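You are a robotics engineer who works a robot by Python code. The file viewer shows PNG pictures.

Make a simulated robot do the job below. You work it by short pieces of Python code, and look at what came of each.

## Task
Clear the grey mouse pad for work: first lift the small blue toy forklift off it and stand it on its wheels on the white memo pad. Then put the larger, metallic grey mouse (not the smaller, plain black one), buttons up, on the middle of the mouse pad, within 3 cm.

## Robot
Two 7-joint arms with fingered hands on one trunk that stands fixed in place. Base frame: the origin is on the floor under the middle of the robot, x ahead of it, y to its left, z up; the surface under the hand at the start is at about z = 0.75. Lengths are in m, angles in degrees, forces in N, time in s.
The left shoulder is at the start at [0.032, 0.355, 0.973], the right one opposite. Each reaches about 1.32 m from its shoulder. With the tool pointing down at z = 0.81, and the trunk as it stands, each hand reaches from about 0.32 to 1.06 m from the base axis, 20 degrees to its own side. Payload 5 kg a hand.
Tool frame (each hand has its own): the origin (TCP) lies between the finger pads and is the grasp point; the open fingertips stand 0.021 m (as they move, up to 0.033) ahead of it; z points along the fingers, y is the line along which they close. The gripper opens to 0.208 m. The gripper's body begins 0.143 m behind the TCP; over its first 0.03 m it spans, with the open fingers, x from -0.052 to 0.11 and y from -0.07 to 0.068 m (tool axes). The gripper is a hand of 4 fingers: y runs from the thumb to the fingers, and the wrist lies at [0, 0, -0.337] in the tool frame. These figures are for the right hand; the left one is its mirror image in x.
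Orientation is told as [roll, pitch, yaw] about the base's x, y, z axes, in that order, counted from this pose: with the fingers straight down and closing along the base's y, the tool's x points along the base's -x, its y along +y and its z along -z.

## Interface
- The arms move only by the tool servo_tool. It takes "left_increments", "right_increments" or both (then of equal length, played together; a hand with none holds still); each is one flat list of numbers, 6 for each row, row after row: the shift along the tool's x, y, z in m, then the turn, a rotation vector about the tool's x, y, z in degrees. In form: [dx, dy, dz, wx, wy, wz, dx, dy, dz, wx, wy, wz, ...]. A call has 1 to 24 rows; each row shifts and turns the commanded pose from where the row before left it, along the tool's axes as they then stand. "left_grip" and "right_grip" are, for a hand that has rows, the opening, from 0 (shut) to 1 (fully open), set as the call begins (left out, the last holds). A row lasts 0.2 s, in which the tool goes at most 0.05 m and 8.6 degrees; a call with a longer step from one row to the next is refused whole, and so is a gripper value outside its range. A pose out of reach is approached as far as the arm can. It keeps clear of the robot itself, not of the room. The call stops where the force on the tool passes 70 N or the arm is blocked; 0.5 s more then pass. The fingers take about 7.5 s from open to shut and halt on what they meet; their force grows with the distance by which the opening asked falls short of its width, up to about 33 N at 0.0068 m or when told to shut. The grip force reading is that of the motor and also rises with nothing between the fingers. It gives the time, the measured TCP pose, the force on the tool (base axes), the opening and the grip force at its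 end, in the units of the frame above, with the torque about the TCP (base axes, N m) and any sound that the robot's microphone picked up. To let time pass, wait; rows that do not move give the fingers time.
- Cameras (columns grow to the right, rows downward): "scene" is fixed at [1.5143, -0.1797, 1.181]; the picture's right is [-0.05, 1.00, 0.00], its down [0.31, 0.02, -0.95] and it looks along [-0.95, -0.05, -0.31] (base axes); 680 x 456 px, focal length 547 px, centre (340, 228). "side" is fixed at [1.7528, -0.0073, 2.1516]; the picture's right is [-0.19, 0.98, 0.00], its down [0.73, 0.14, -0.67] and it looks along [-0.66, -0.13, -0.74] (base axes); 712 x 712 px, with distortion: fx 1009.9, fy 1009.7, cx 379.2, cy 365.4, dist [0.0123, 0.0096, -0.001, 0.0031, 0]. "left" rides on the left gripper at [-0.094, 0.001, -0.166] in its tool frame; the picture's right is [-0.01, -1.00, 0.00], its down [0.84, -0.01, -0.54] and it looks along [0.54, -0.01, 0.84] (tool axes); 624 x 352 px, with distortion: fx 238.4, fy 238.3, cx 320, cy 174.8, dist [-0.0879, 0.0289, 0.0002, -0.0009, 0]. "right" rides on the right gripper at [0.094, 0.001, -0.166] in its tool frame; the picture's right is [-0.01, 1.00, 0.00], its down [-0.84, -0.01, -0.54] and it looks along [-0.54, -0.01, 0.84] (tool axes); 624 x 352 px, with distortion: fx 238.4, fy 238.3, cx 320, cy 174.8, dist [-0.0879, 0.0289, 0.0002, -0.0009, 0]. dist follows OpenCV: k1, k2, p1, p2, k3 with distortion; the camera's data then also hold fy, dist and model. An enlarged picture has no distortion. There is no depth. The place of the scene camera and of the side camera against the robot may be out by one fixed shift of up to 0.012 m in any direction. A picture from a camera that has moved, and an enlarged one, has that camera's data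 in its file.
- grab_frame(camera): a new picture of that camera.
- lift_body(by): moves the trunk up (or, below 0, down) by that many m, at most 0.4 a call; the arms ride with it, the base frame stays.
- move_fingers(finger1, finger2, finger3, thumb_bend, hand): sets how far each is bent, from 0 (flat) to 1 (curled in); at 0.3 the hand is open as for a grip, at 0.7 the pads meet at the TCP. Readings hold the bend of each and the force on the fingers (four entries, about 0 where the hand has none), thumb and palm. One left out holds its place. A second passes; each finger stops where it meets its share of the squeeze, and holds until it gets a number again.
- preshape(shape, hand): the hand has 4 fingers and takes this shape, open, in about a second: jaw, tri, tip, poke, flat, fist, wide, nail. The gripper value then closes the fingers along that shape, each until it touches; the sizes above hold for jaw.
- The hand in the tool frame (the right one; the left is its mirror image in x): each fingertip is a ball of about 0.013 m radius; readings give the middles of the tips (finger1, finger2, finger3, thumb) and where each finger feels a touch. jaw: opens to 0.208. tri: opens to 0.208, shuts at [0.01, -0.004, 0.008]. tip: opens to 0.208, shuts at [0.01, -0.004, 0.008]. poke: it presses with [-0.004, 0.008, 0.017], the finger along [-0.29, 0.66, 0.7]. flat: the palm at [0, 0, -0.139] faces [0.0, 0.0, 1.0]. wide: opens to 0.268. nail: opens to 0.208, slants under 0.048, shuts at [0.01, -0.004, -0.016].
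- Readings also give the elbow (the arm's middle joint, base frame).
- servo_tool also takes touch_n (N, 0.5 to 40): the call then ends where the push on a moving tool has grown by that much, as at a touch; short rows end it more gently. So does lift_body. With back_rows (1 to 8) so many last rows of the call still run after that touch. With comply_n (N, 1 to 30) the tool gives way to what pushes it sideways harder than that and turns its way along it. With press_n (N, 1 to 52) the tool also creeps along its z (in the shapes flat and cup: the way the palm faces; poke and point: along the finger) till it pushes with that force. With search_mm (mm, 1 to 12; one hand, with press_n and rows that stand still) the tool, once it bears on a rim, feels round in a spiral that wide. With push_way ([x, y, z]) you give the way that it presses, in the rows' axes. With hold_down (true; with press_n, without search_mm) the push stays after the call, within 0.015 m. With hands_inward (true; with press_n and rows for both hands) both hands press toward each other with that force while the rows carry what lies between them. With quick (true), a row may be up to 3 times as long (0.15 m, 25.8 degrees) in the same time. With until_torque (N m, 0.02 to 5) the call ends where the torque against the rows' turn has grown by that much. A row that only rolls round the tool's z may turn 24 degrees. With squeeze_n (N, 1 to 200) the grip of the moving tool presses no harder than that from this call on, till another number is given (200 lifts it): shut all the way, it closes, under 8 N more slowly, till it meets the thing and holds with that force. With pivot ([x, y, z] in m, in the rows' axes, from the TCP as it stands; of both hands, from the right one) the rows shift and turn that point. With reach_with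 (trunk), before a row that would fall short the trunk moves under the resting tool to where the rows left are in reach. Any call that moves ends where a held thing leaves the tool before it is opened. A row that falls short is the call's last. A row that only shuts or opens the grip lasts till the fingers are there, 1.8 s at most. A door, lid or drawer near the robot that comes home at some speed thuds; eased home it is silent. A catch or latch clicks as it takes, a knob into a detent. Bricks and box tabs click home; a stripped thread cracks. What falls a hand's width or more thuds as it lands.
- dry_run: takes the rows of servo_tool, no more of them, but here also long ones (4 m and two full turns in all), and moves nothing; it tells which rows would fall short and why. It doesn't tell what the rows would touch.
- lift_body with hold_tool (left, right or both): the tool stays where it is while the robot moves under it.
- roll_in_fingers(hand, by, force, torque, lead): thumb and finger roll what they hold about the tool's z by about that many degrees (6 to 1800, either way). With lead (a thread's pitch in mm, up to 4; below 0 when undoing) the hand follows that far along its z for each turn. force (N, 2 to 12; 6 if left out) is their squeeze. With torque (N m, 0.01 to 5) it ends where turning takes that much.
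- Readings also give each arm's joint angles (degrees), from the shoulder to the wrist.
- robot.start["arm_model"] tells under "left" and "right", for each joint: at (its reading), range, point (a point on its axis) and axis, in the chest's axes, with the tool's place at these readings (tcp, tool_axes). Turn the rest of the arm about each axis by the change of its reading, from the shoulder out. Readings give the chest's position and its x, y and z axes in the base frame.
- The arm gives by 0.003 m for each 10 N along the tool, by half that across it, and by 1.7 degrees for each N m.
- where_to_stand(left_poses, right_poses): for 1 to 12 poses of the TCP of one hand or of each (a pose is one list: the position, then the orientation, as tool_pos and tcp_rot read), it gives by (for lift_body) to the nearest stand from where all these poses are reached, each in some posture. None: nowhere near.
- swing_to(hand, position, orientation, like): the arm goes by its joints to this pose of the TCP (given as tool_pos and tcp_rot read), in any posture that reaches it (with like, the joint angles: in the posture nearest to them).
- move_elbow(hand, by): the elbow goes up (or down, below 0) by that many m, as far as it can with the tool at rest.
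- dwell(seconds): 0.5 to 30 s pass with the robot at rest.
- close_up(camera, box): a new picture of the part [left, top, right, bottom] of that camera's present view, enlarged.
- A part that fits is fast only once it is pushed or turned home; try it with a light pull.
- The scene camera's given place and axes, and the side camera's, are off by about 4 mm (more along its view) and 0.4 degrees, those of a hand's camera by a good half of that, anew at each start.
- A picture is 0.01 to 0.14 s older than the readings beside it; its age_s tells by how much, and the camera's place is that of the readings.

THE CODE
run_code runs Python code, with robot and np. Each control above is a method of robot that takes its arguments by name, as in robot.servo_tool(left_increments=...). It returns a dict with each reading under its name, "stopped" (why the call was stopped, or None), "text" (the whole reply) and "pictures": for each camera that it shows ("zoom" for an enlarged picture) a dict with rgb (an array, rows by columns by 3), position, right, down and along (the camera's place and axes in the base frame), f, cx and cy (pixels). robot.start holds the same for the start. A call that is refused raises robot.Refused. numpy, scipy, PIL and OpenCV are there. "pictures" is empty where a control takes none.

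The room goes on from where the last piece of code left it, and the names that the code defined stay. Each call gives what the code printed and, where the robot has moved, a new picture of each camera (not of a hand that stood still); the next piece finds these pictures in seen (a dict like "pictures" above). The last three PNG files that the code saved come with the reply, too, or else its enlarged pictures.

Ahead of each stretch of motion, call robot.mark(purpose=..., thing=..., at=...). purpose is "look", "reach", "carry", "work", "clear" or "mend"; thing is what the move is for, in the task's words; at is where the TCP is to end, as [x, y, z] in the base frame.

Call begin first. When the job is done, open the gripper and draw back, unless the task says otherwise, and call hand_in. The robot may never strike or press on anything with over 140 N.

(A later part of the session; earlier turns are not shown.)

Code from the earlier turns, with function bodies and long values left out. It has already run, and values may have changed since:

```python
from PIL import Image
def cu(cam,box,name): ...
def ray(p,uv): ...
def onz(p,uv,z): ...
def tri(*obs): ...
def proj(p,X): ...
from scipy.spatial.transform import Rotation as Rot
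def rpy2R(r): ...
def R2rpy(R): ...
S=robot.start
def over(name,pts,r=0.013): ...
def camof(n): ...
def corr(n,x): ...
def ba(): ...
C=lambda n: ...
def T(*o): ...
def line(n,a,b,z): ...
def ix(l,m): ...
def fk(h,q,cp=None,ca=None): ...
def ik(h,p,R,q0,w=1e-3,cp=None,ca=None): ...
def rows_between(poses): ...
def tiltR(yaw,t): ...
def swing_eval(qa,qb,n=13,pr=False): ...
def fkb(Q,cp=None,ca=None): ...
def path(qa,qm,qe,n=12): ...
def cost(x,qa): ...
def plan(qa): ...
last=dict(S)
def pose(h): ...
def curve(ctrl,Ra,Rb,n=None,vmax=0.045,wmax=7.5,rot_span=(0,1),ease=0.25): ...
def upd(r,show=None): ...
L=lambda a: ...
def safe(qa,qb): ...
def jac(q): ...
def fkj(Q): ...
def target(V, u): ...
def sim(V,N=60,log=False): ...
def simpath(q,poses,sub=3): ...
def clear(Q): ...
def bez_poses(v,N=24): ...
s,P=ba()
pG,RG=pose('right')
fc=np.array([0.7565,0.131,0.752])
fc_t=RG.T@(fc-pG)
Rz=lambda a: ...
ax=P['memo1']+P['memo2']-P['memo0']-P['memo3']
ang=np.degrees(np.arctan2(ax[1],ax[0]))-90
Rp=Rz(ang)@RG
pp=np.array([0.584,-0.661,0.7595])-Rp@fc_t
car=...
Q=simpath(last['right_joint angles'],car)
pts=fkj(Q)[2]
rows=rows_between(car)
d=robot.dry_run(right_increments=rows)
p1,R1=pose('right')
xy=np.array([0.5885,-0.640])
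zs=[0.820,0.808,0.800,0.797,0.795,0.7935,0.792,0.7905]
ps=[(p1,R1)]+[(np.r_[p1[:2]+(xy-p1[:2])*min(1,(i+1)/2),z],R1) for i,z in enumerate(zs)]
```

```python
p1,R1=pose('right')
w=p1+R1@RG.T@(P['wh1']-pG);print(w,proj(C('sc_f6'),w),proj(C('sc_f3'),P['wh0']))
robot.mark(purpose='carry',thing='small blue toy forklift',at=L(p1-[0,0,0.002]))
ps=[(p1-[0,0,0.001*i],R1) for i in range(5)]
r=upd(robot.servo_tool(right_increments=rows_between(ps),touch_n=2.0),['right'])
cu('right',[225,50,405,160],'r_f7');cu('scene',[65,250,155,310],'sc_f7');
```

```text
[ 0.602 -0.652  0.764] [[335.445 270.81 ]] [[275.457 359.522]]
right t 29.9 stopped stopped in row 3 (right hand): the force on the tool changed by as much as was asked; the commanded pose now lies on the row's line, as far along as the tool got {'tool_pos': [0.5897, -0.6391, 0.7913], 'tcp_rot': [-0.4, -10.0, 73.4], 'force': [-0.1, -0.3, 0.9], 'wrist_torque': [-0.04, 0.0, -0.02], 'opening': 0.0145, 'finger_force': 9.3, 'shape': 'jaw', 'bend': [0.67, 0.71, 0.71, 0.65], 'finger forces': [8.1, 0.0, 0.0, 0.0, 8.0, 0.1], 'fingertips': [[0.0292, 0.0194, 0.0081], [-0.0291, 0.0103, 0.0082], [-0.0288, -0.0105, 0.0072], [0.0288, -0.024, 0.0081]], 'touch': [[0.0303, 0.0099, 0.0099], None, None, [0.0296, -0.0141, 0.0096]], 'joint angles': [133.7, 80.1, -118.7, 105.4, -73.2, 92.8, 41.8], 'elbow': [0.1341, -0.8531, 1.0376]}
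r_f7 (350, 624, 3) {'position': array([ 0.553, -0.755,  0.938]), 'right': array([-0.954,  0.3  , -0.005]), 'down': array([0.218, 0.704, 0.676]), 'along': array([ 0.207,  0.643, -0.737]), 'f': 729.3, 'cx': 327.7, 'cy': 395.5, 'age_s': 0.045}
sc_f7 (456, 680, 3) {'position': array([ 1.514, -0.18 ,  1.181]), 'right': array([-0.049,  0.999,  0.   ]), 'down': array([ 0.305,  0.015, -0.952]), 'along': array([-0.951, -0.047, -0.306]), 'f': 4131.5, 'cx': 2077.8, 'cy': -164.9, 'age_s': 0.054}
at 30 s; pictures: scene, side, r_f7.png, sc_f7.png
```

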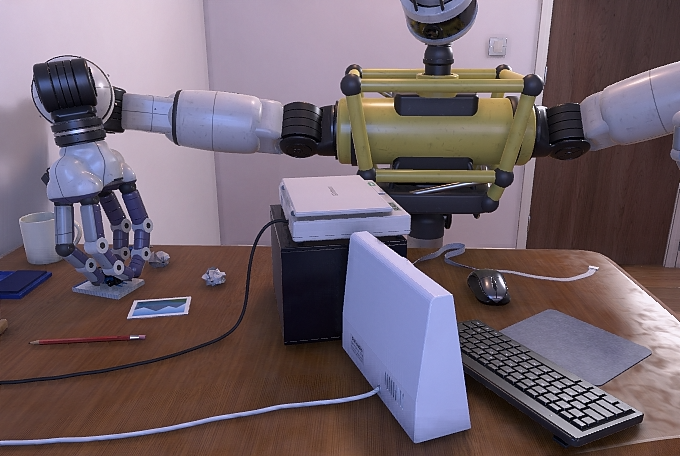

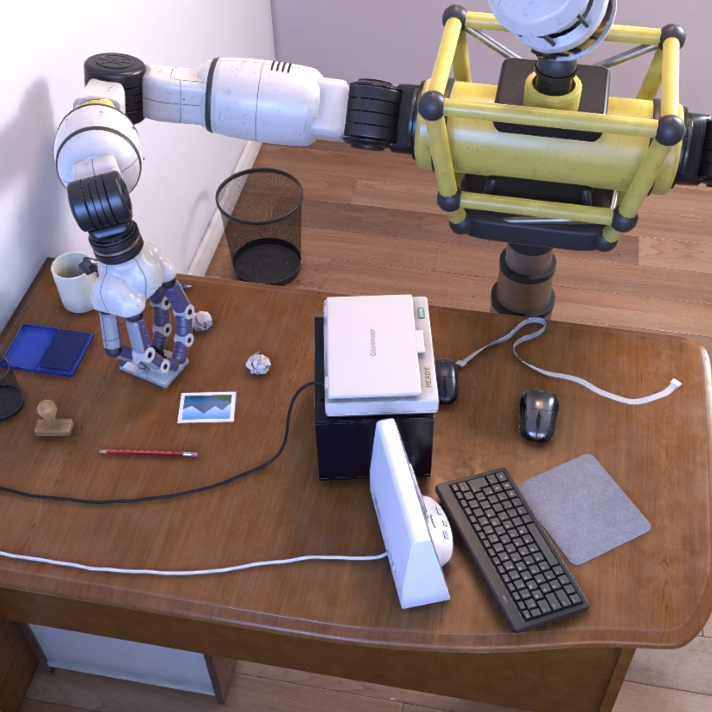

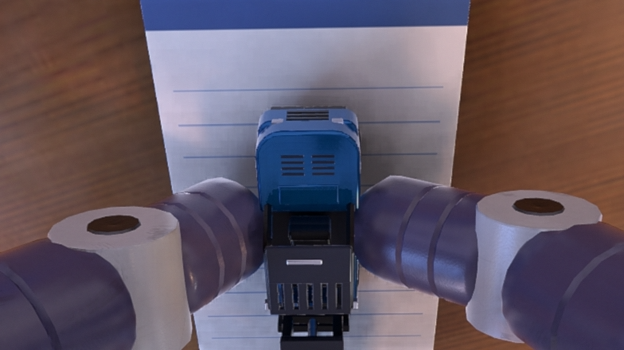

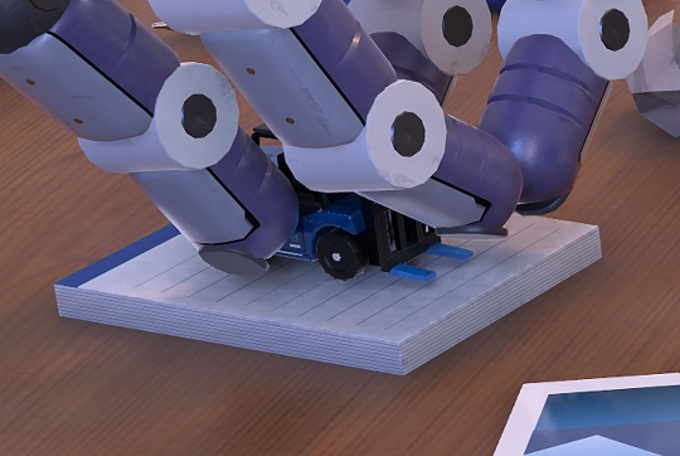

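```python
p1,R1=pose('right');pL,RL=pose('left')
Rm=rpy2R([0,0,0]);pm=np.array([0.586,0.0555,0.777])
pl=curve([pL,[0.595,0.075,0.97],pm+[0,0,0.06]],RL,Rm,ease=0.25)
n=len(pl)-1
pr=curve([p1,p1+[0,0,0.12],p1+[0.01,0.04,0.19]],R1,R1,n=n,ease=0.4)
d=robot.dry_run(left_increments=rows_between(pl),right_increments=rows_between(pr));print(n,d['text'])
robot.mark(purpose='clear',thing='small blue toy forklift',at=L(pr[-1][0]))
r=upd(robot.servo_tool(right_increments=[0.]*6,right_grip=0.24),['right'])
if d['text'].startswith('every') and last['right_opening']>0.042 and max(last['right_finger forces'])<0.6:
    robot.mark(purpose='reach',thing='larger, metallic grey mouse',at=L(pm))
    r=upd(robot.servo_tool(left_increments=rows_between(pl),right_increments=rows_between(pr),left_grip=0.47),['right','left'])
    cu('scene',[65,250,155,310],'sc_f8');cu('left',[220,40,420,200],'l_m1');cu('scene',[410,210,570,320],'sc_m1')
    print({n:proj(C('l_m1'),P[n])[0].round() for n in ['m0','m1','m2','m3','logo']})
```

```text
12 every row is in reach
left fingertips at the last pose, as now bent (base frame): [[0.615, 0.122, 0.829], [0.557, 0.122, 0.829], [0.556, -0.01, 0.828], [0.614, -0.011, 0.828]]
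right fingertips at the last pose, as now bent (base frame): [[0.573, -0.62, 0.969], [0.599, -0.568, 0.979], [0.619, -0.574, 0.98], [0.615, -0.632, 0.969]]
right t 31.0 stopped None {'tool_pos': [0.5894, -0.6385, 0.7919], 'tcp_rot': [-0.4, -10.1, 73.4], 'force': [0.6, -0.2, -0.1], 'mean force': [0.14, -0.25, 0.5], 'wrist_torque': [-0.03, 0.01, -0.04], 'opening': 0.0512, 'finger_force': 0.1, 'shape': 'jaw', 'bend': [0.61, 0.61, 0.61, 0.6], 'finger forces': [0.0, 0.1, 0.0, 0.1, 0.0, 0.0], 'fingertips': [[0.03, 0.0386, 0.0081], [-0.0287, 0.0379, 0.0082], [-0.0289, -0.0367, 0.0073], [0.0286, -0.0378, 0.0078]], 'joint angles': [133.7, 80.1, -118.7, 105.4, -73.2, 92.8, 41.8], 'elbow': [0.1341, -0.8531, 1.0376]}
right t 33.9 stopped None {'tool_pos': [0.5993, -0.5988, 0.9825], 'tcp_rot': [-0.4, -10.0, 73.4], 'force': [-0.8, 0.6, -0.5], 'wrist_torque': [-0.01, -0.01, 0.02], 'opening': 0.0512, 'finger_force': 0.1, 'shape': 'jaw', 'bend': [0.6, 0.61, 0.61, 0.6], 'finger forces': [0.0, 0.0, 0.0, 0.0, 0.0, 0.0], 'fingertips': [[0.03, 0.0386, 0.0081], [-0.0295, 0.0378, 0.0084], [-0.0289, -0.0367, 0.0073], [0.0286, -0.0378, 0.0078]], 'joint angles': [141.3, 69.4, -111.6, 96.0, -63.6, 105.0, 46.2], 'elbow': [0.1803, -0.8233, 1.1238]}
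left t 33.9 stopped None {'tool_pos': [0.5832, 0.056, 0.8386], 'tcp_rot': [0.2, -0.1, -0.1], 'force': [-0.5, 0.3, -0.8], 'wrist_torque': [0.02, -0.07, 0.04], 'opening': 0.0981, 'finger_force': 0.0, 'shape': 'jaw', 'bend': [0.51, 0.51, 0.51, 0.51], 'finger forces': [0.0, 0.0, 0.0, 0.1, 0.0, 0.0], 'fingertips': [[-0.029, 0.062, 0.0076], [0.0296, 0.063, 0.0076], [0.0289, -0.0618, 0.0081], [-0.0293, -0.0609, 0.0087]], 'joint angles': [122.2, 21.7, -101.1, 104.5, -63.4, 84.3, -11.4], 'elbow': [0.4598, 0.509, 1.2052]}
sc_f8 (456, 680, 3) {'position': array([ 1.514, -0.18 ,  1.181]), 'right': array([-0.049,  0.999,  0.   ]), 'down': array([ 0.305,  0.015, -0.952]), 'along': array([-0.951, -0.047, -0.306]), 'f': 4131.5, 'cx': 2077.8, 'cy': -164.9, 'age_s': 0.044}
l_m1 (350, 624, 3) {'position': array([0.678, 0.059, 1.004]), 'right': array([ 0.012, -1.   , -0.003]), 'down': array([-0.843, -0.012,  0.538]), 'along': array([-0.538, -0.004, -0.843]), 'f': 502.6, 'cx': 311.4, 'cy': 296.1, 'age_s': 0.031}
sc_m1 (456, 680, 3) {'position': array([ 1.514, -0.18 ,  1.181]), 'right': array([-0.049,  0.999,  0.   ]), 'down': array([ 0.305,  0.015, -0.952]), 'along': array([-0.951, -0.047, -0.306]), 'f': 2266.8, 'cx': -281.8, 'cy': 74.6, 'age_s': 0.044}
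{'m0': array([313., 200.]), 'm1': array([358., 198.]), 'm2': array([269., 197.]), 'm3': array([314.,  82.]), 'logo': array([312., 281.])}
at 34 s; pictures: scene, right, left, side, sc_f8.png, l_m1.png, sc_m1.png
```

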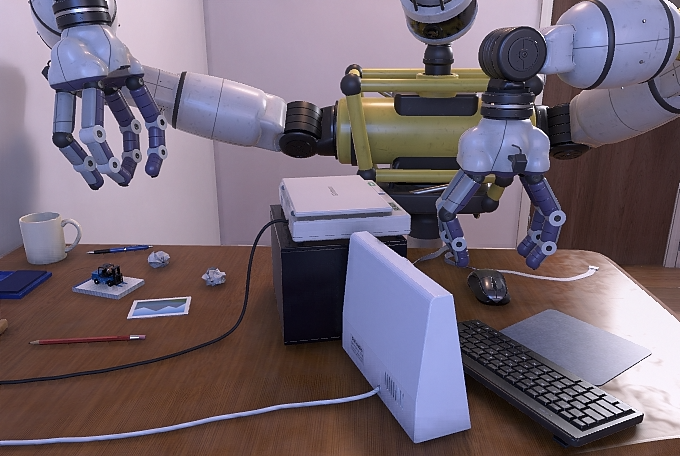

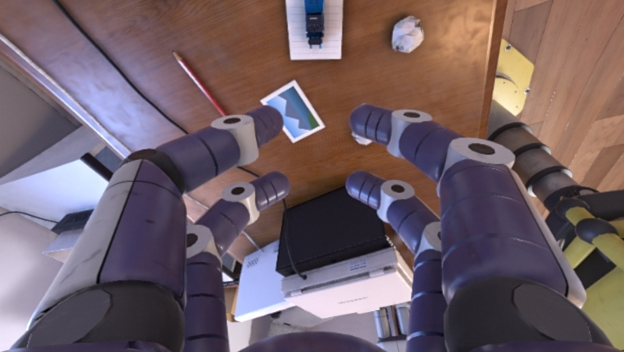

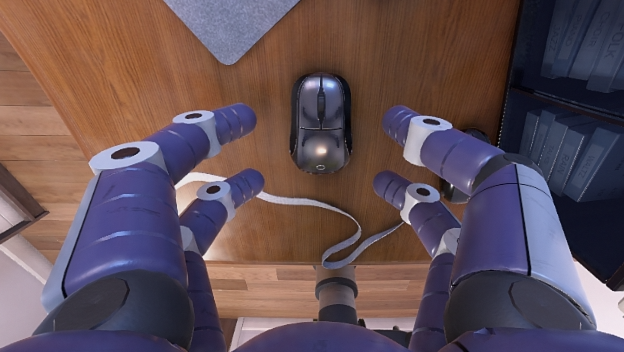

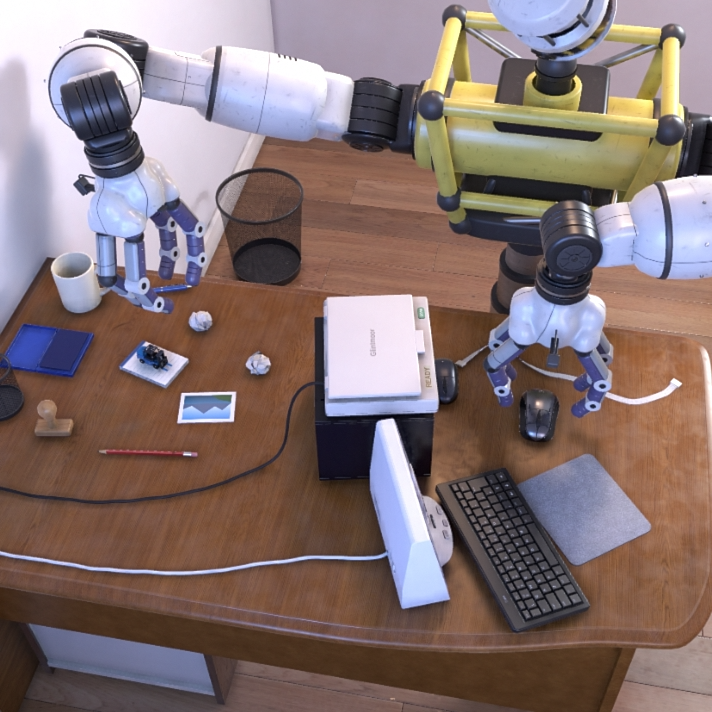

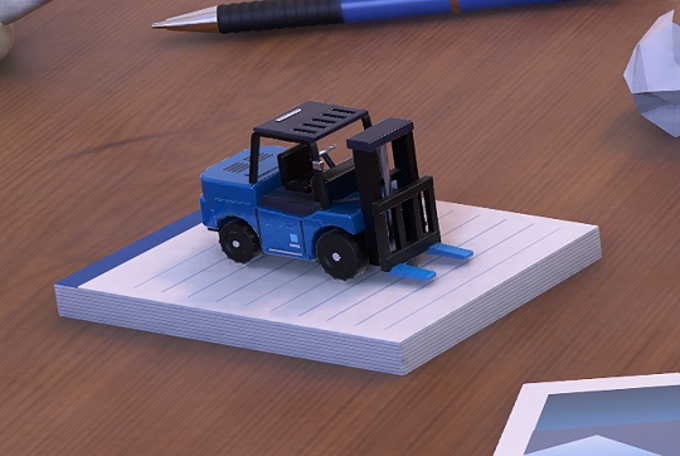

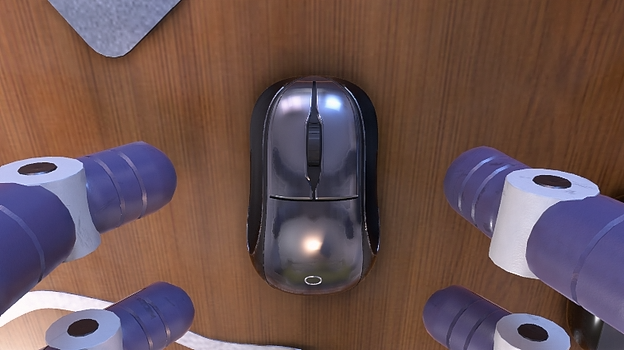

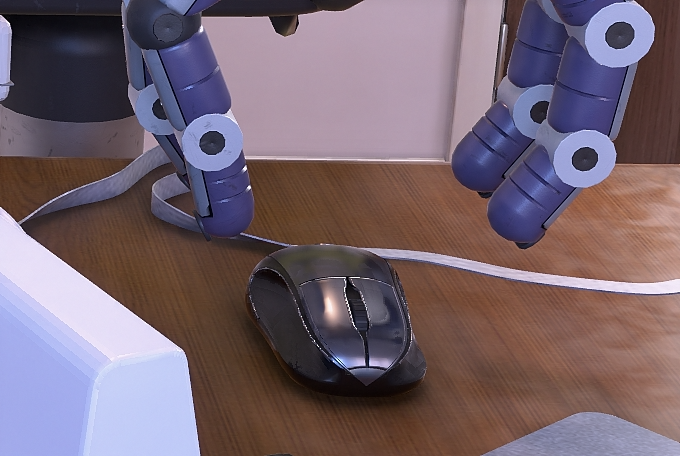

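```python
pL,RL=pose('left')
pm=np.array([0.585,0.0555,0.777])
robot.mark(purpose='reach',thing='larger, metallic grey mouse',at=L(pm))
dn=curve([pL,pm+[0,0,0.035],pm],RL,Rm,n=5)
r=upd(robot.servo_tool(left_increments=rows_between(dn)),['left'])
if not r['stopped'] and abs(last['left_force'][2])<3:
    r=upd(robot.servo_tool(left_increments=[0.]*6,left_grip=0.0,squeeze_n=14),['left'])
cu('left',[220,60,420,220],'l_m2');cu('scene',[420,230,560,324],'sc_m2');
```

```text
left t 35.2 stopped None {'tool_pos': [0.5867, 0.0559, 0.7753], 'tcp_rot': [-0.2, 0.2, 0.0], 'force': [-0.2, 0.1, -0.5], 'wrist_torque': [-0.02, -0.02, 0.01], 'opening': 0.0981, 'finger_force': 0.0, 'shape': 'jaw', 'bend': [0.51, 0.51, 0.51, 0.51], 'finger forces': [0.0, 0.0, 0.0, 0.0, 0.0, 0.0], 'fingertips': [[-0.029, 0.062, 0.0076], [0.0296, 0.063, 0.0076], [0.0289, -0.0618, 0.0081], [-0.0293, -0.0609, 0.0087]], 'joint angles': [118.8, 21.7, -103.9, 106.6, -67.4, 79.8, -10.1], 'elbow': [0.472, 0.5105, 1.1809]}
left t 37.5 stopped None {'tool_pos': [0.5873, 0.0559, 0.7762], 'tcp_rot': [-0.3, 0.0, -0.1], 'force': [0.2, -0.7, 0.9], 'mean force': [0.09, 0.05, 0.38], 'wrist_torque': [-0.03, -0.04, -0.02], 'opening': 0.0554, 'finger_force': 5.6, 'shape': 'jaw', 'bend': [0.6, 0.58, 0.58, 0.6], 'finger forces': [2.8, 3.6, 3.5, 0.0, 3.5, 0.0], 'fingertips': [[-0.0292, 0.0394, 0.0085], [0.029, 0.0455, 0.0083], [0.029, -0.0452, 0.0092], [-0.0296, -0.0374, 0.0078]], 'touch': [[-0.0278, 0.0307, 0.0151], [0.0299, 0.0347, 0.0104], [0.0293, -0.0341, 0.01], [-0.0272, -0.0305, 0.0162]], 'joint angles': [118.9, 21.8, -103.9, 106.7, -67.5, 79.7, -10.1], 'elbow': [0.4718, 0.5111, 1.1807]}
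l_m2 (350, 624, 3) {'position': array([0.683, 0.058, 0.942]), 'right': array([ 0.012, -1.   ,  0.005]), 'down': array([-0.842, -0.008,  0.539]), 'along': array([-0.539, -0.011, -0.842]), 'f': 506.1, 'cx': 311.5, 'cy': 252.4, 'age_s': 0.024}
sc_m2 (456, 680, 3) {'position': array([ 1.514, -0.18 ,  1.181]), 'right': array([-0.049,  0.999,  0.   ]), 'down': array([ 0.305,  0.015, -0.952]), 'along': array([-0.951, -0.047, -0.306]), 'f': 2652.7, 'cx': -387.7, 'cy': -9.7, 'age_s': 0.037}
at 38 s; pictures: scene, left, side, l_m2.png, sc_m2.png
```

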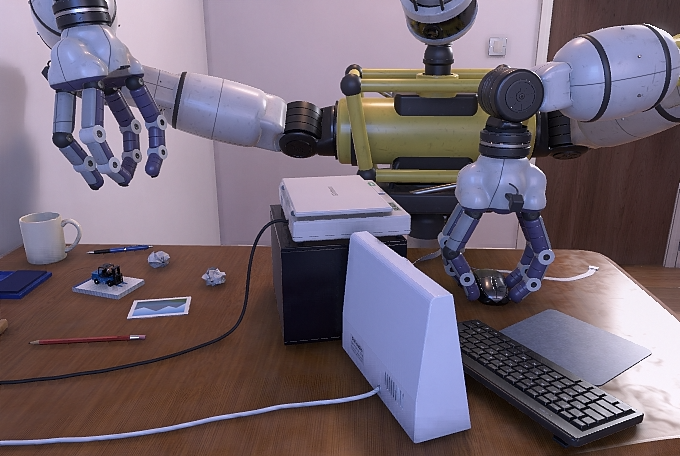

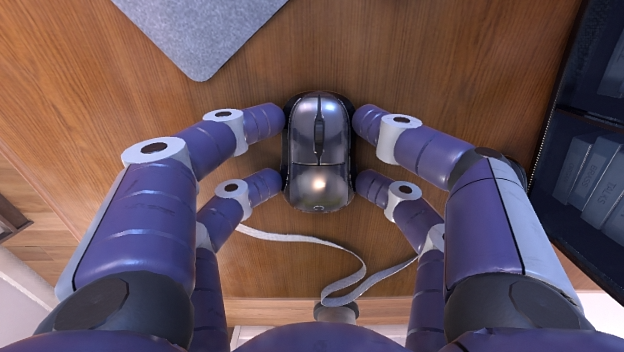

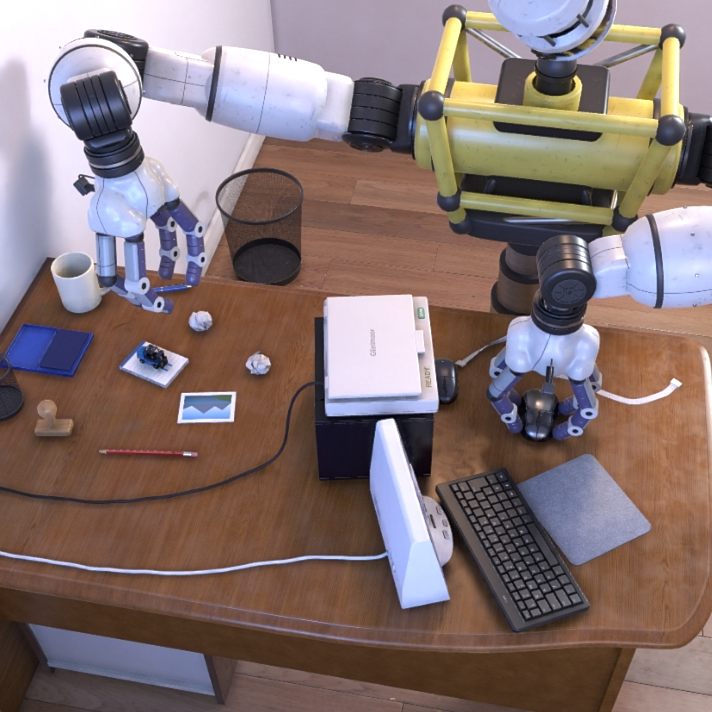

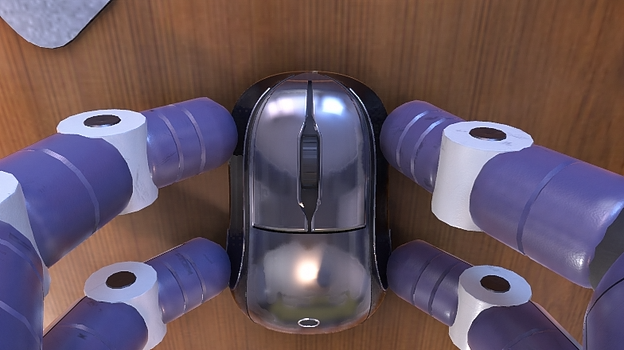

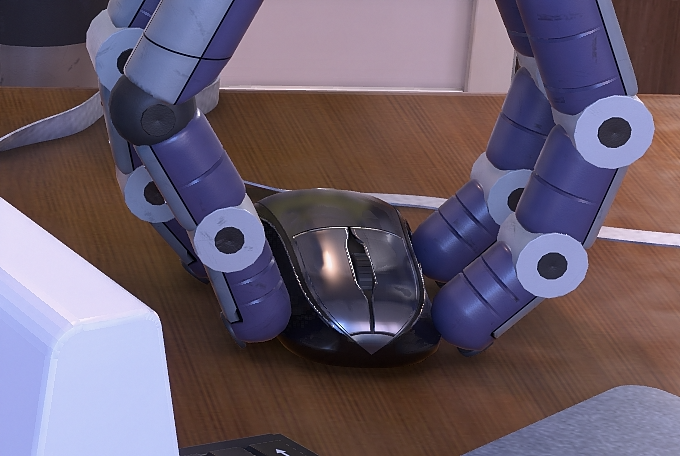

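```python
pM,RM=pose('left')
robot.mark(purpose='carry',thing='larger, metallic grey mouse',at=[0.7575,0.1445,0.779])
ps=[(pM+[0,0,z],RM) for z in [0,0.002,0.006,0.011,0.017,0.021]]
r=upd(robot.servo_tool(left_increments=rows_between(ps)),['left'])
cu('left',[220,60,420,220],'l_m3');cu('scene',[420,230,560,324],'sc_m3');
```

```text
left t 39.0 stopped None {'tool_pos': [0.5871, 0.0555, 0.7949], 'tcp_rot': [-0.3, 0.1, -0.1], 'force': [-0.1, -0.7, -1.9], 'wrist_torque': [-0.02, -0.03, 0.01], 'opening': 0.0532, 'finger_force': 13.7, 'shape': 'jaw', 'bend': [0.62, 0.58, 0.58, 0.61], 'finger forces': [6.0, 11.3, 11.8, 0.0, 5.6, 0.0], 'fingertips': [[-0.0286, 0.0337, 0.0064], [0.0292, 0.0442, 0.0081], [0.0286, -0.0433, 0.0078], [-0.0292, -0.0322, 0.0064]], 'touch': [[-0.0258, 0.0274, 0.0136], [0.0312, 0.0349, 0.0095], [0.0302, -0.0339, 0.009], [-0.028, -0.0245, 0.008]], 'joint angles': [119.7, 21.9, -102.8, 106.0, -66.2, 81.2, -10.6], 'elbow': [0.4689, 0.5098, 1.1866]}
l_m3 (350, 624, 3) {'position': array([0.681, 0.057, 0.961]), 'right': array([ 0.016, -1.   ,  0.005]), 'down': array([-0.841, -0.011,  0.54 ]), 'along': array([-0.54 , -0.013, -0.841]), 'f': 506.1, 'cx': 311.5, 'cy': 252.4, 'age_s': 0.028}
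sc_m3 (456, 680, 3) {'position': array([ 1.514, -0.18 ,  1.181]), 'right': array([-0.049,  0.999,  0.   ]), 'down': array([ 0.305,  0.015, -0.952]), 'along': array([-0.951, -0.047, -0.306]), 'f': 2652.7, 'cx': -387.7, 'cy': -9.7, 'age_s': 0.041}
at 39 s; pictures: scene, left, side, l_m3.png, sc_m3.png
```

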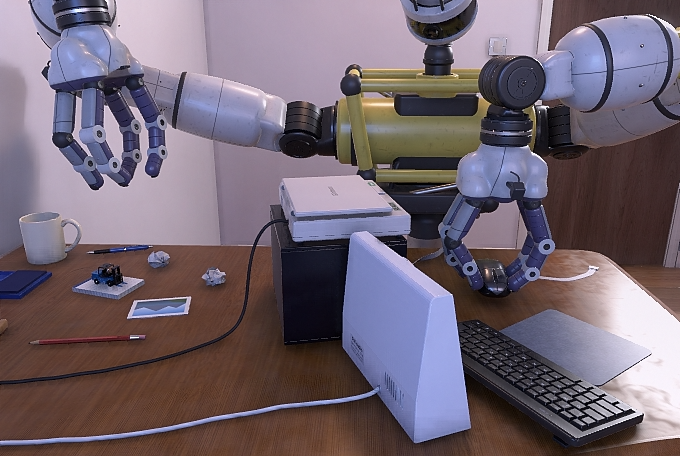

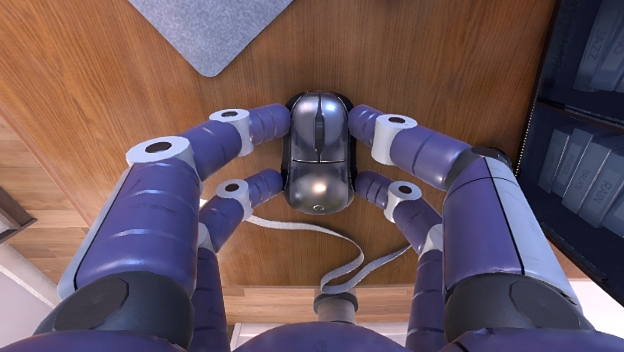

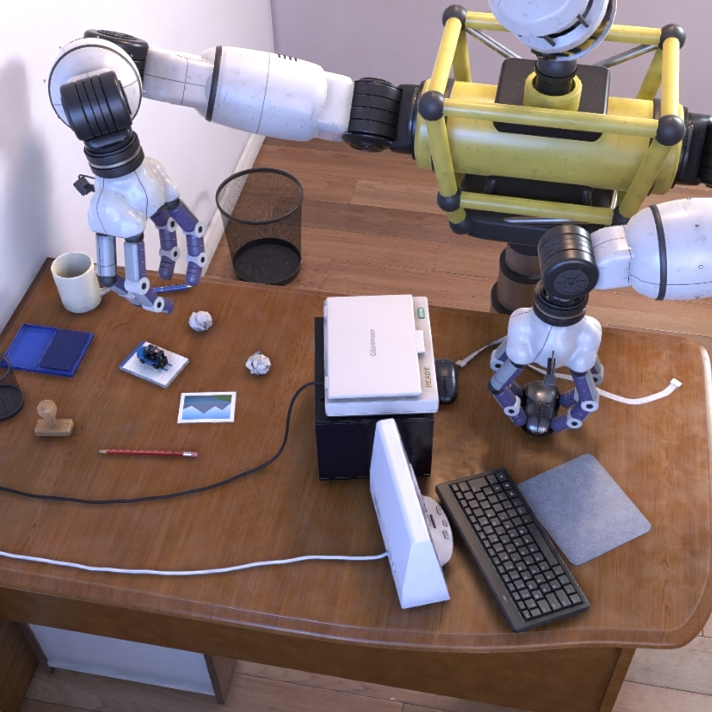

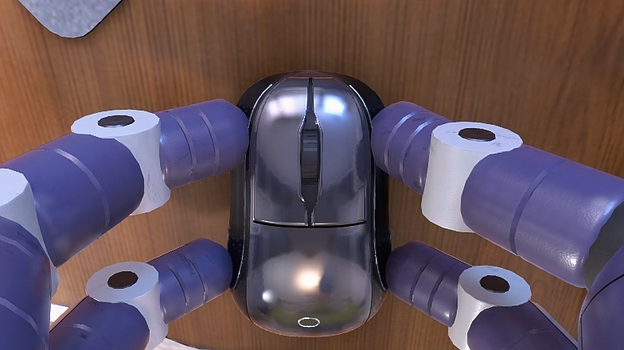

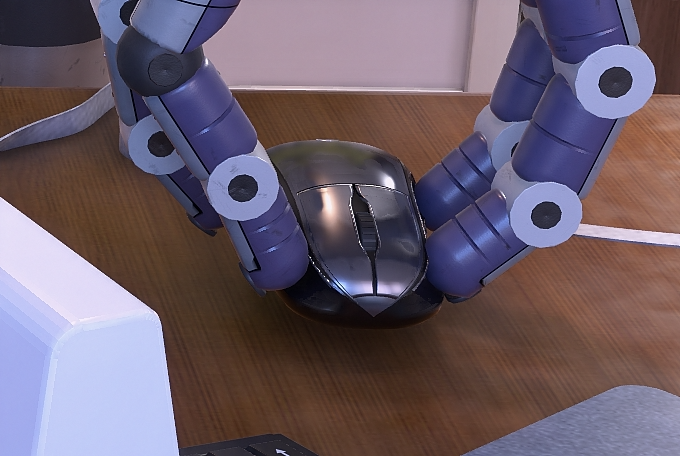

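```python
a0=T(('l_m2',(311,231)),('sc_m2',(348,227)))[0];b0=T(('l_m2',(312,80)),('sc_m2',(372,332)))[0]
a1=T(('l_m3',(310,225)),('sc_m3',(353,184)))[0];b1=T(('l_m3',(311,77)),('sc_m3',(375,294)))[0]
pit=lambda v:np.degrees(np.arctan2(v[2],np.hypot(v[0],v[1])))
dip=pit(b0-a0)-pit(b1-a1);print(a0,b0,a1,b1,dip)
pL,RL=pose('left')
mc=np.array([a1[0]-0.005,a1[1],0.768]);mc_t=RL.T@(mc-pL)
Rq=Rz(24)@Rot.from_euler('y',-np.clip(dip,0,4),degrees=True).as_matrix()@RL
padc=np.array([0.757,0.144,0.752]);pq=padc-Rq@mc_t;pq[2]=0.780;print(pq)
car=curve([pL,pL+[0.03,0.02,0.025],pq+[-0.01,-0.003,0.042],pq+[0,0,0.015]],pL,Rq,vmax=0.026,ease=0.3)
d=robot.dry_run(left_increments=rows_between(car));print(len(car),d['text'])
if d['text'].startswith('every'):
    robot.mark(purpose='carry',thing='larger, metallic grey mouse',at=L(pq))
    r=upd(robot.servo_tool(left_increments=rows_between(car)),['left'])
    cu('left',[220,60,420,220],'l_m4');cu('scene',[490,270,660,384],'sc_m4')
```

```text
[0.594 0.055 0.791] [0.639 0.055 0.769] [0.593 0.055 0.808] [0.637 0.055 0.783] 4.081080791964997
[0.754 0.143 0.78 ]
Traceback (most recent call last):
  File "code37", line 10, in <module>
    car=curve([pL,pL+[0.03,0.02,0.025],pq+[-0.01,-0.003,0.042],pq+[0,0,0.015]],pL,Rq,vmax=0.026,ease=0.3)
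  File "code16", line 10, in curve
    sl_=Slerp([0,1],Rot.from_matrix([Ra,Rb]))
                    ~~~~~~~~~~~~~~~^^^^^^^^^
ValueError: setting an array element with a sequence. The requested array has an inhomogeneous shape after 2 dimensions. The detected shape was (2, 3) + inhomogeneous part.
at 39 s; pictures: none, as the robot has not moved
```

```python
car=curve([pL,pL+[0.03,0.02,0.025],pq+[-0.01,-0.003,0.042],pq+[0,0,0.015]],RL,Rq,vmax=0.026,ease=0.3)
d=robot.dry_run(left_increments=rows_between(car));print(len(car),d['text'])
if d['text'].startswith('every'):
    robot.mark(purpose='carry',thing='larger, metallic grey mouse',at=L(pq))
    r=upd(robot.servo_tool(left_increments=rows_between(car)),['left'])
    cu('left',[220,60,420,220],'l_m4');cu('scene',[490,270,660,384],'sc_m4')
```

```text
12 every row is in reach
left fingertips at the last pose, as now bent (base frame): [[0.767, 0.185, 0.792], [0.71, 0.172, 0.787], [0.746, 0.092, 0.787], [0.794, 0.126, 0.792]]
left t 41.7 stopped None {'tool_pos': [0.7551, 0.1431, 0.7973], 'tcp_rot': [-0.4, -3.9, 24.2], 'force': [-0.6, 0.6, -1.3], 'wrist_torque': [0.05, -0.13, 0.01], 'opening': 0.0531, 'finger_force': 13.8, 'shape': 'jaw', 'bend': [0.62, 0.58, 0.58, 0.61], 'finger forces': [6.2, 12.5, 13.1, 0.0, 6.0, 0.0], 'fingertips': [[-0.0286, 0.0337, 0.0064], [0.0292, 0.0442, 0.0081], [0.0286, -0.0433, 0.0078], [-0.0292, -0.0322, 0.0064]], 'touch': [[-0.0266, 0.0273, 0.0135], [0.0315, 0.0341, 0.01], [0.03, -0.0346, 0.0092], [-0.0279, -0.024, 0.0078]], 'joint angles': [118.8, 23.5, -108.8, 89.1, -69.8, 82.5, -5.1], 'elbow': [0.4704, 0.5275, 1.1745]}
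l_m4 (350, 624, 3) {'position': array([0.829, 0.179, 0.97 ]), 'right': array([ 0.423, -0.906,  0.008]), 'down': array([-0.797, -0.368,  0.479]), 'along': array([-0.431, -0.209, -0.878]), 'f': 506.1, 'cx': 311.5, 'cy': 252.4, 'age_s': 0.035}
sc_m4 (456, 680, 3) {'position': array([ 1.514, -0.18 ,  1.181]), 'right': array([-0.049,  0.999,  0.   ]), 'down': array([ 0.305,  0.015, -0.952]), 'along': array([-0.951, -0.047, -0.306]), 'f': 2187.3, 'cx': -600.0, 'cy': -168.0, 'age_s': 0.048}
at 42 s; pictures: scene, left, side, l_m4.png, sc_m4.png
```

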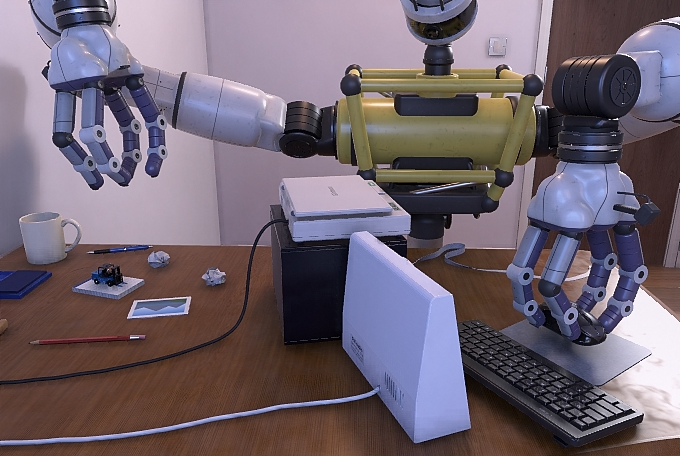

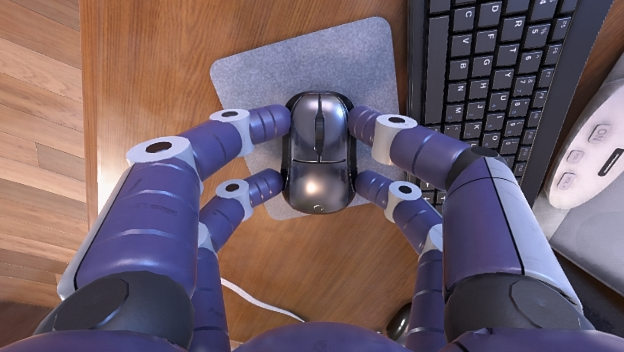

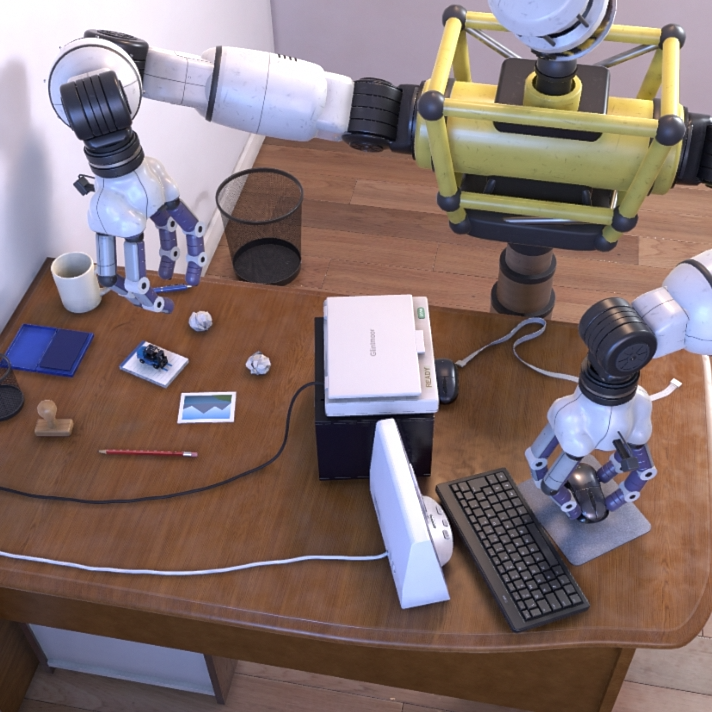

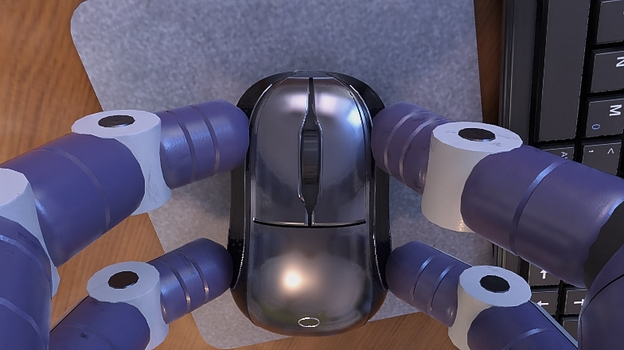

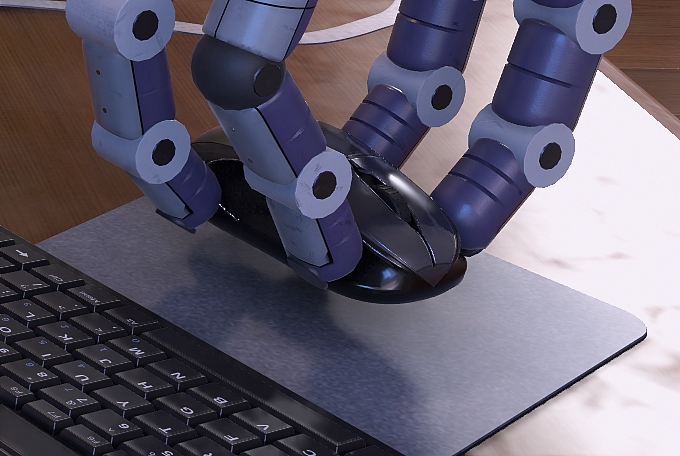

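```python
pL,RL=pose('left')
robot.mark(purpose='carry',thing='larger, metallic grey mouse',at=L(pq))
zs=[0.792,0.787,0.784,0.782,0.7805,0.779,0.7775,0.776,0.7745]
ps=[(pL,RL)]+[(np.r_[pL[:2],z],RL) for z in zs]
r=upd(robot.servo_tool(left_increments=rows_between(ps),touch_n=3.0),['left'])
if r['stopped'] and last['left_tool_pos'][2]<0.784:
    pL,RL=pose('left')
    end=pL+[-0.03,0.03,0.17]
    robot.mark(purpose='clear',thing='larger, metallic grey mouse',at=L(end))
    r=upd(robot.servo_tool(left_increments=[0.]*6,left_grip=0.44),['left'])
    if last['left_opening']>0.085 and max(last['left_finger forces'])<0.6:
        pL,RL=pose('left')
        r=upd(robot.servo_tool(left_increments=rows_between(curve([pL,pL+[0,0,0.11],end],RL,RL,n=7,ease=0.4))),['left'])
cu('scene',[480,285,670,405],'sc_end');cu('side',[500,430,670,600],'si_end');cu('side',[105,315,205,415],'si_end2');
```

```text
left t 43.8 stopped stopped in row 8 (left hand): the force on the tool changed by as much as was asked; the commanded pose now lies on the row's line, as far along as the tool got {'tool_pos': [0.7537, 0.1421, 0.7792], 'tcp_rot': [-0.3, -4.0, 24.1], 'force': [-0.1, 0.7, 0.1], 'wrist_torque': [0.08, -0.02, 0.01], 'opening': 0.0525, 'finger_force': 13.7, 'shape': 'jaw', 'bend': [0.62, 0.58, 0.58, 0.61], 'finger forces': [6.8, 13.3, 13.9, 0.0, 6.3, 0.1], 'fingertips': [[-0.0286, 0.0337, 0.0064], [0.0292, 0.0442, 0.0081], [0.0286, -0.0433, 0.0078], [-0.0292, -0.0322, 0.0064]], 'touch': [[-0.0263, 0.0269, 0.0137], [0.0308, 0.0346, 0.0102], [0.0304, -0.0351, 0.0085], [-0.0277, -0.0235, 0.0069]], 'joint angles': [117.8, 23.6, -109.2, 89.8, -70.9, 81.5, -4.6], 'elbow': [0.4758, 0.5248, 1.1667]}
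left t 45.0 stopped None {'tool_pos': [0.7537, 0.1421, 0.7789], 'tcp_rot': [-0.4, -4.1, 24.3], 'force': [0.6, -0.1, 0.1], 'mean force': [0.06, -0.22, 0.29], 'wrist_torque': [0.0, -0.02, -0.03], 'opening': 0.0917, 'finger_force': 0.0, 'shape': 'jaw', 'bend': [0.53, 0.52, 0.52, 0.52], 'finger forces': [0.1, 0.0, 0.0, 0.0, 0.1, 0.1], 'fingertips': [[-0.029, 0.0585, 0.0083], [0.0284, 0.0591, 0.0079], [0.0283, -0.059, 0.0086], [-0.0291, -0.0584, 0.0084]], 'joint angles': [117.7, 23.6, -109.2, 89.8, -70.9, 81.4, -4.6], 'elbow': [0.4759, 0.5278, 1.166]}
left t 46.9 stopped None {'tool_pos': [0.7229, 0.1716, 0.9494], 'tcp_rot': [-0.5, -4.1, 24.2], 'force': [0.2, -0.2, -1.0], 'wrist_torque': [-0.05, 0.1, 0.0], 'opening': 0.0916, 'finger_force': 0.0, 'shape': 'jaw', 'bend': [0.53, 0.52, 0.52, 0.52], 'finger forces': [0.0, 0.0, 0.0, 0.1, 0.1, 0.0], 'fingertips': [[-0.029, 0.0585, 0.0083], [0.0284, 0.0591, 0.0079], [0.0283, -0.059, 0.0086], [-0.0291, -0.0584, 0.0084]], 'joint angles': [127.4, 25.9, -104.3, 87.0, -63.2, 92.8, -7.9], 'elbow': [0.4266, 0.5464, 1.2368]}
sc_end (456, 680, 3) {'position': array([ 1.514, -0.18 ,  1.181]), 'right': array([-0.049,  0.999,  0.   ]), 'down': array([ 0.305,  0.015, -0.952]), 'along': array([-0.951, -0.047, -0.306]), 'f': 1957.0, 'cx': -501.1, 'cy': -190.7, 'age_s': 0.045}
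si_end (712, 712, 3) {'position': array([ 1.753, -0.007,  2.152]), 'right': array([-0.188,  0.982,  0.   ]), 'down': array([ 0.727,  0.139, -0.672]), 'along': array([-0.66 , -0.126, -0.741]), 'f': 4230.7, 'cx': -503.2, 'cy': -270.2, 'age_s': 0.041}
si_end2 (712, 712, 3) {'position': array([ 1.753, -0.007,  2.152]), 'right': array([-0.188,  0.982,  0.   ]), 'down': array([ 0.727,  0.139, -0.672]), 'along': array([-0.66 , -0.126, -0.741]), 'f': 7174.8, 'cx': 1951.2, 'cy': 358.1, 'age_s': 0.041}
at 47 s; pictures: scene, left, side, sc_end.png, si_end.png, si_end2.png
```

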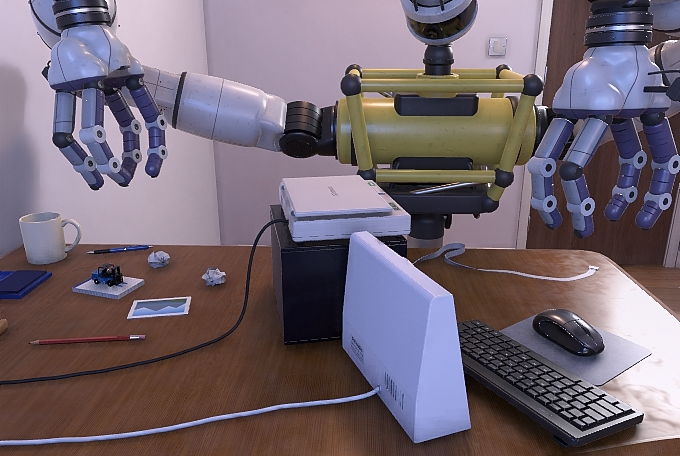

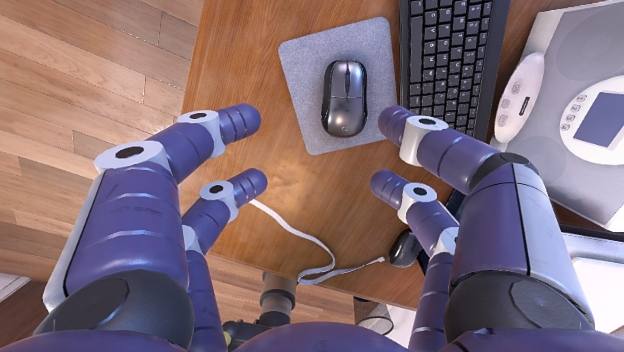

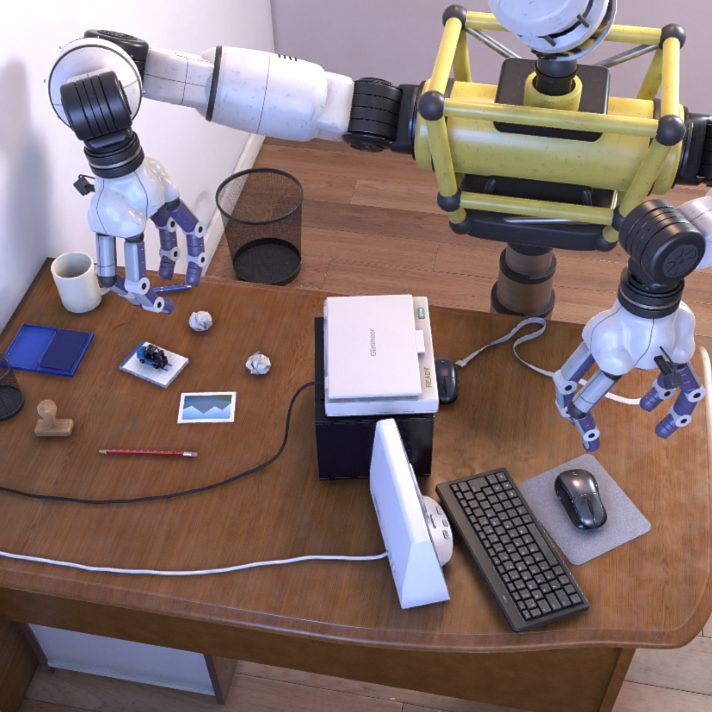

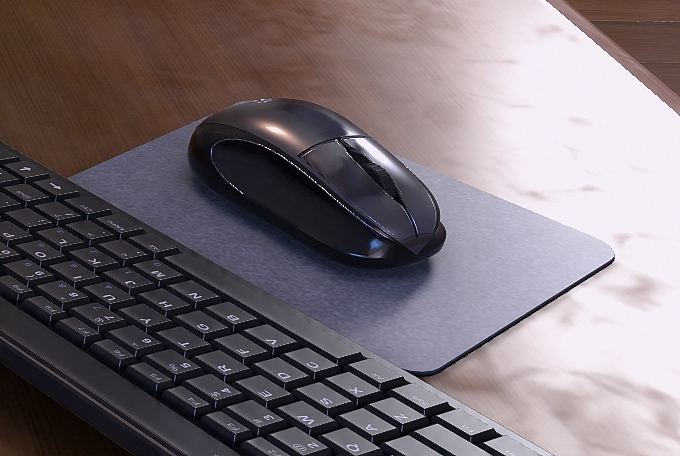

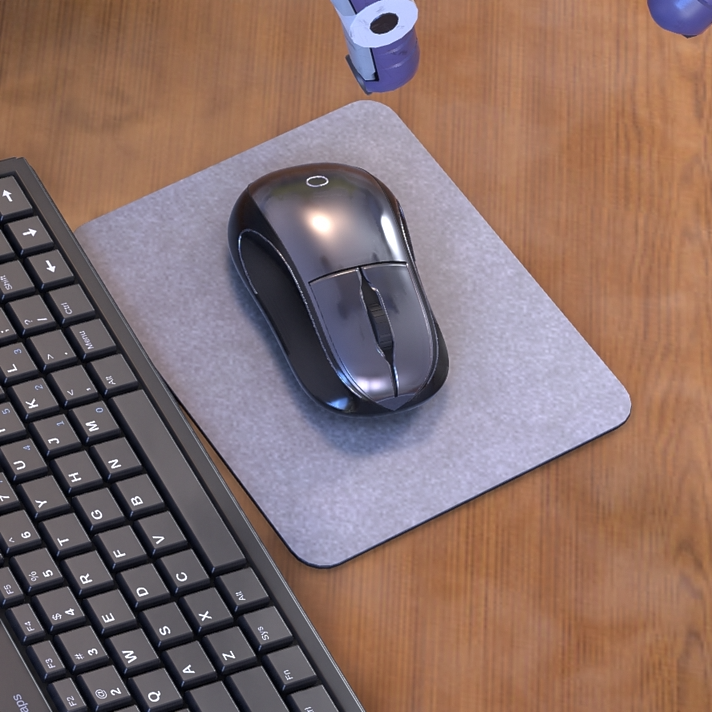

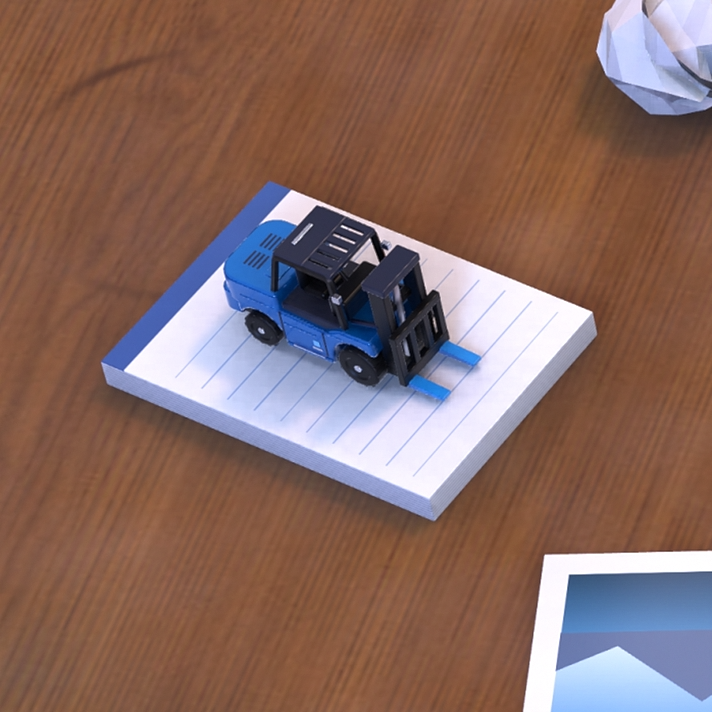

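```python
a=T(('sc_end',(338,139)),('si_end',(360,266)));b=T(('sc_end',(416,235)),('si_end',(396,396)));print(a,b)
u=(b[0]-a[0])[:2];u/=np.linalg.norm(u);c=a[0][:2]-0.005*u
Ls=[line('si_end',(100,218),(350,103),0.752),line('si_end',(396,113),(625,391),0.752),line('si_end',(615,426),(340,563),0.752),line('si_end',(296,553),(190,415),0.752)]
pc=np.mean([ix(Ls[i],Ls[(i+1)%4]) for i in range(4)],0);print(c,pc,np.linalg.norm(c-pc))
Image.fromarray(np.concatenate([S['pictures']['side']['rgb'][230:660],seen['side']['rgb'][230:660]],0)).save('cmp.png')
```

```text
(array([0.757, 0.145, 0.79 ]), array([0., 0.])) (array([0.8  , 0.163, 0.769]), array([0., 0.]))
[0.752 0.143] [0.758 0.144] 0.005481754812892584
at 47 s; pictures: cmp.png
```

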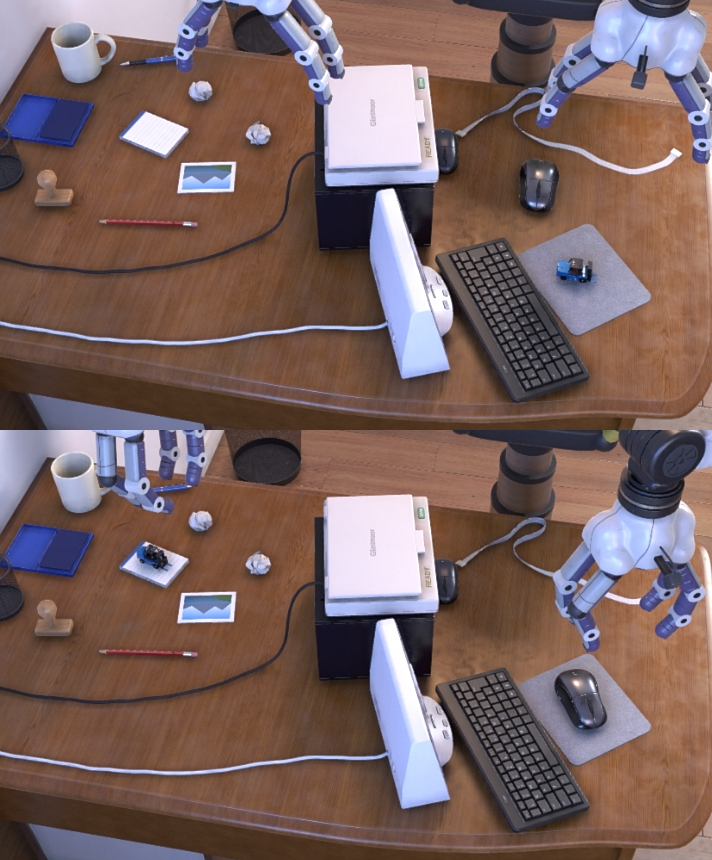

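Request:
hand_in()

```text
Handed in.
```

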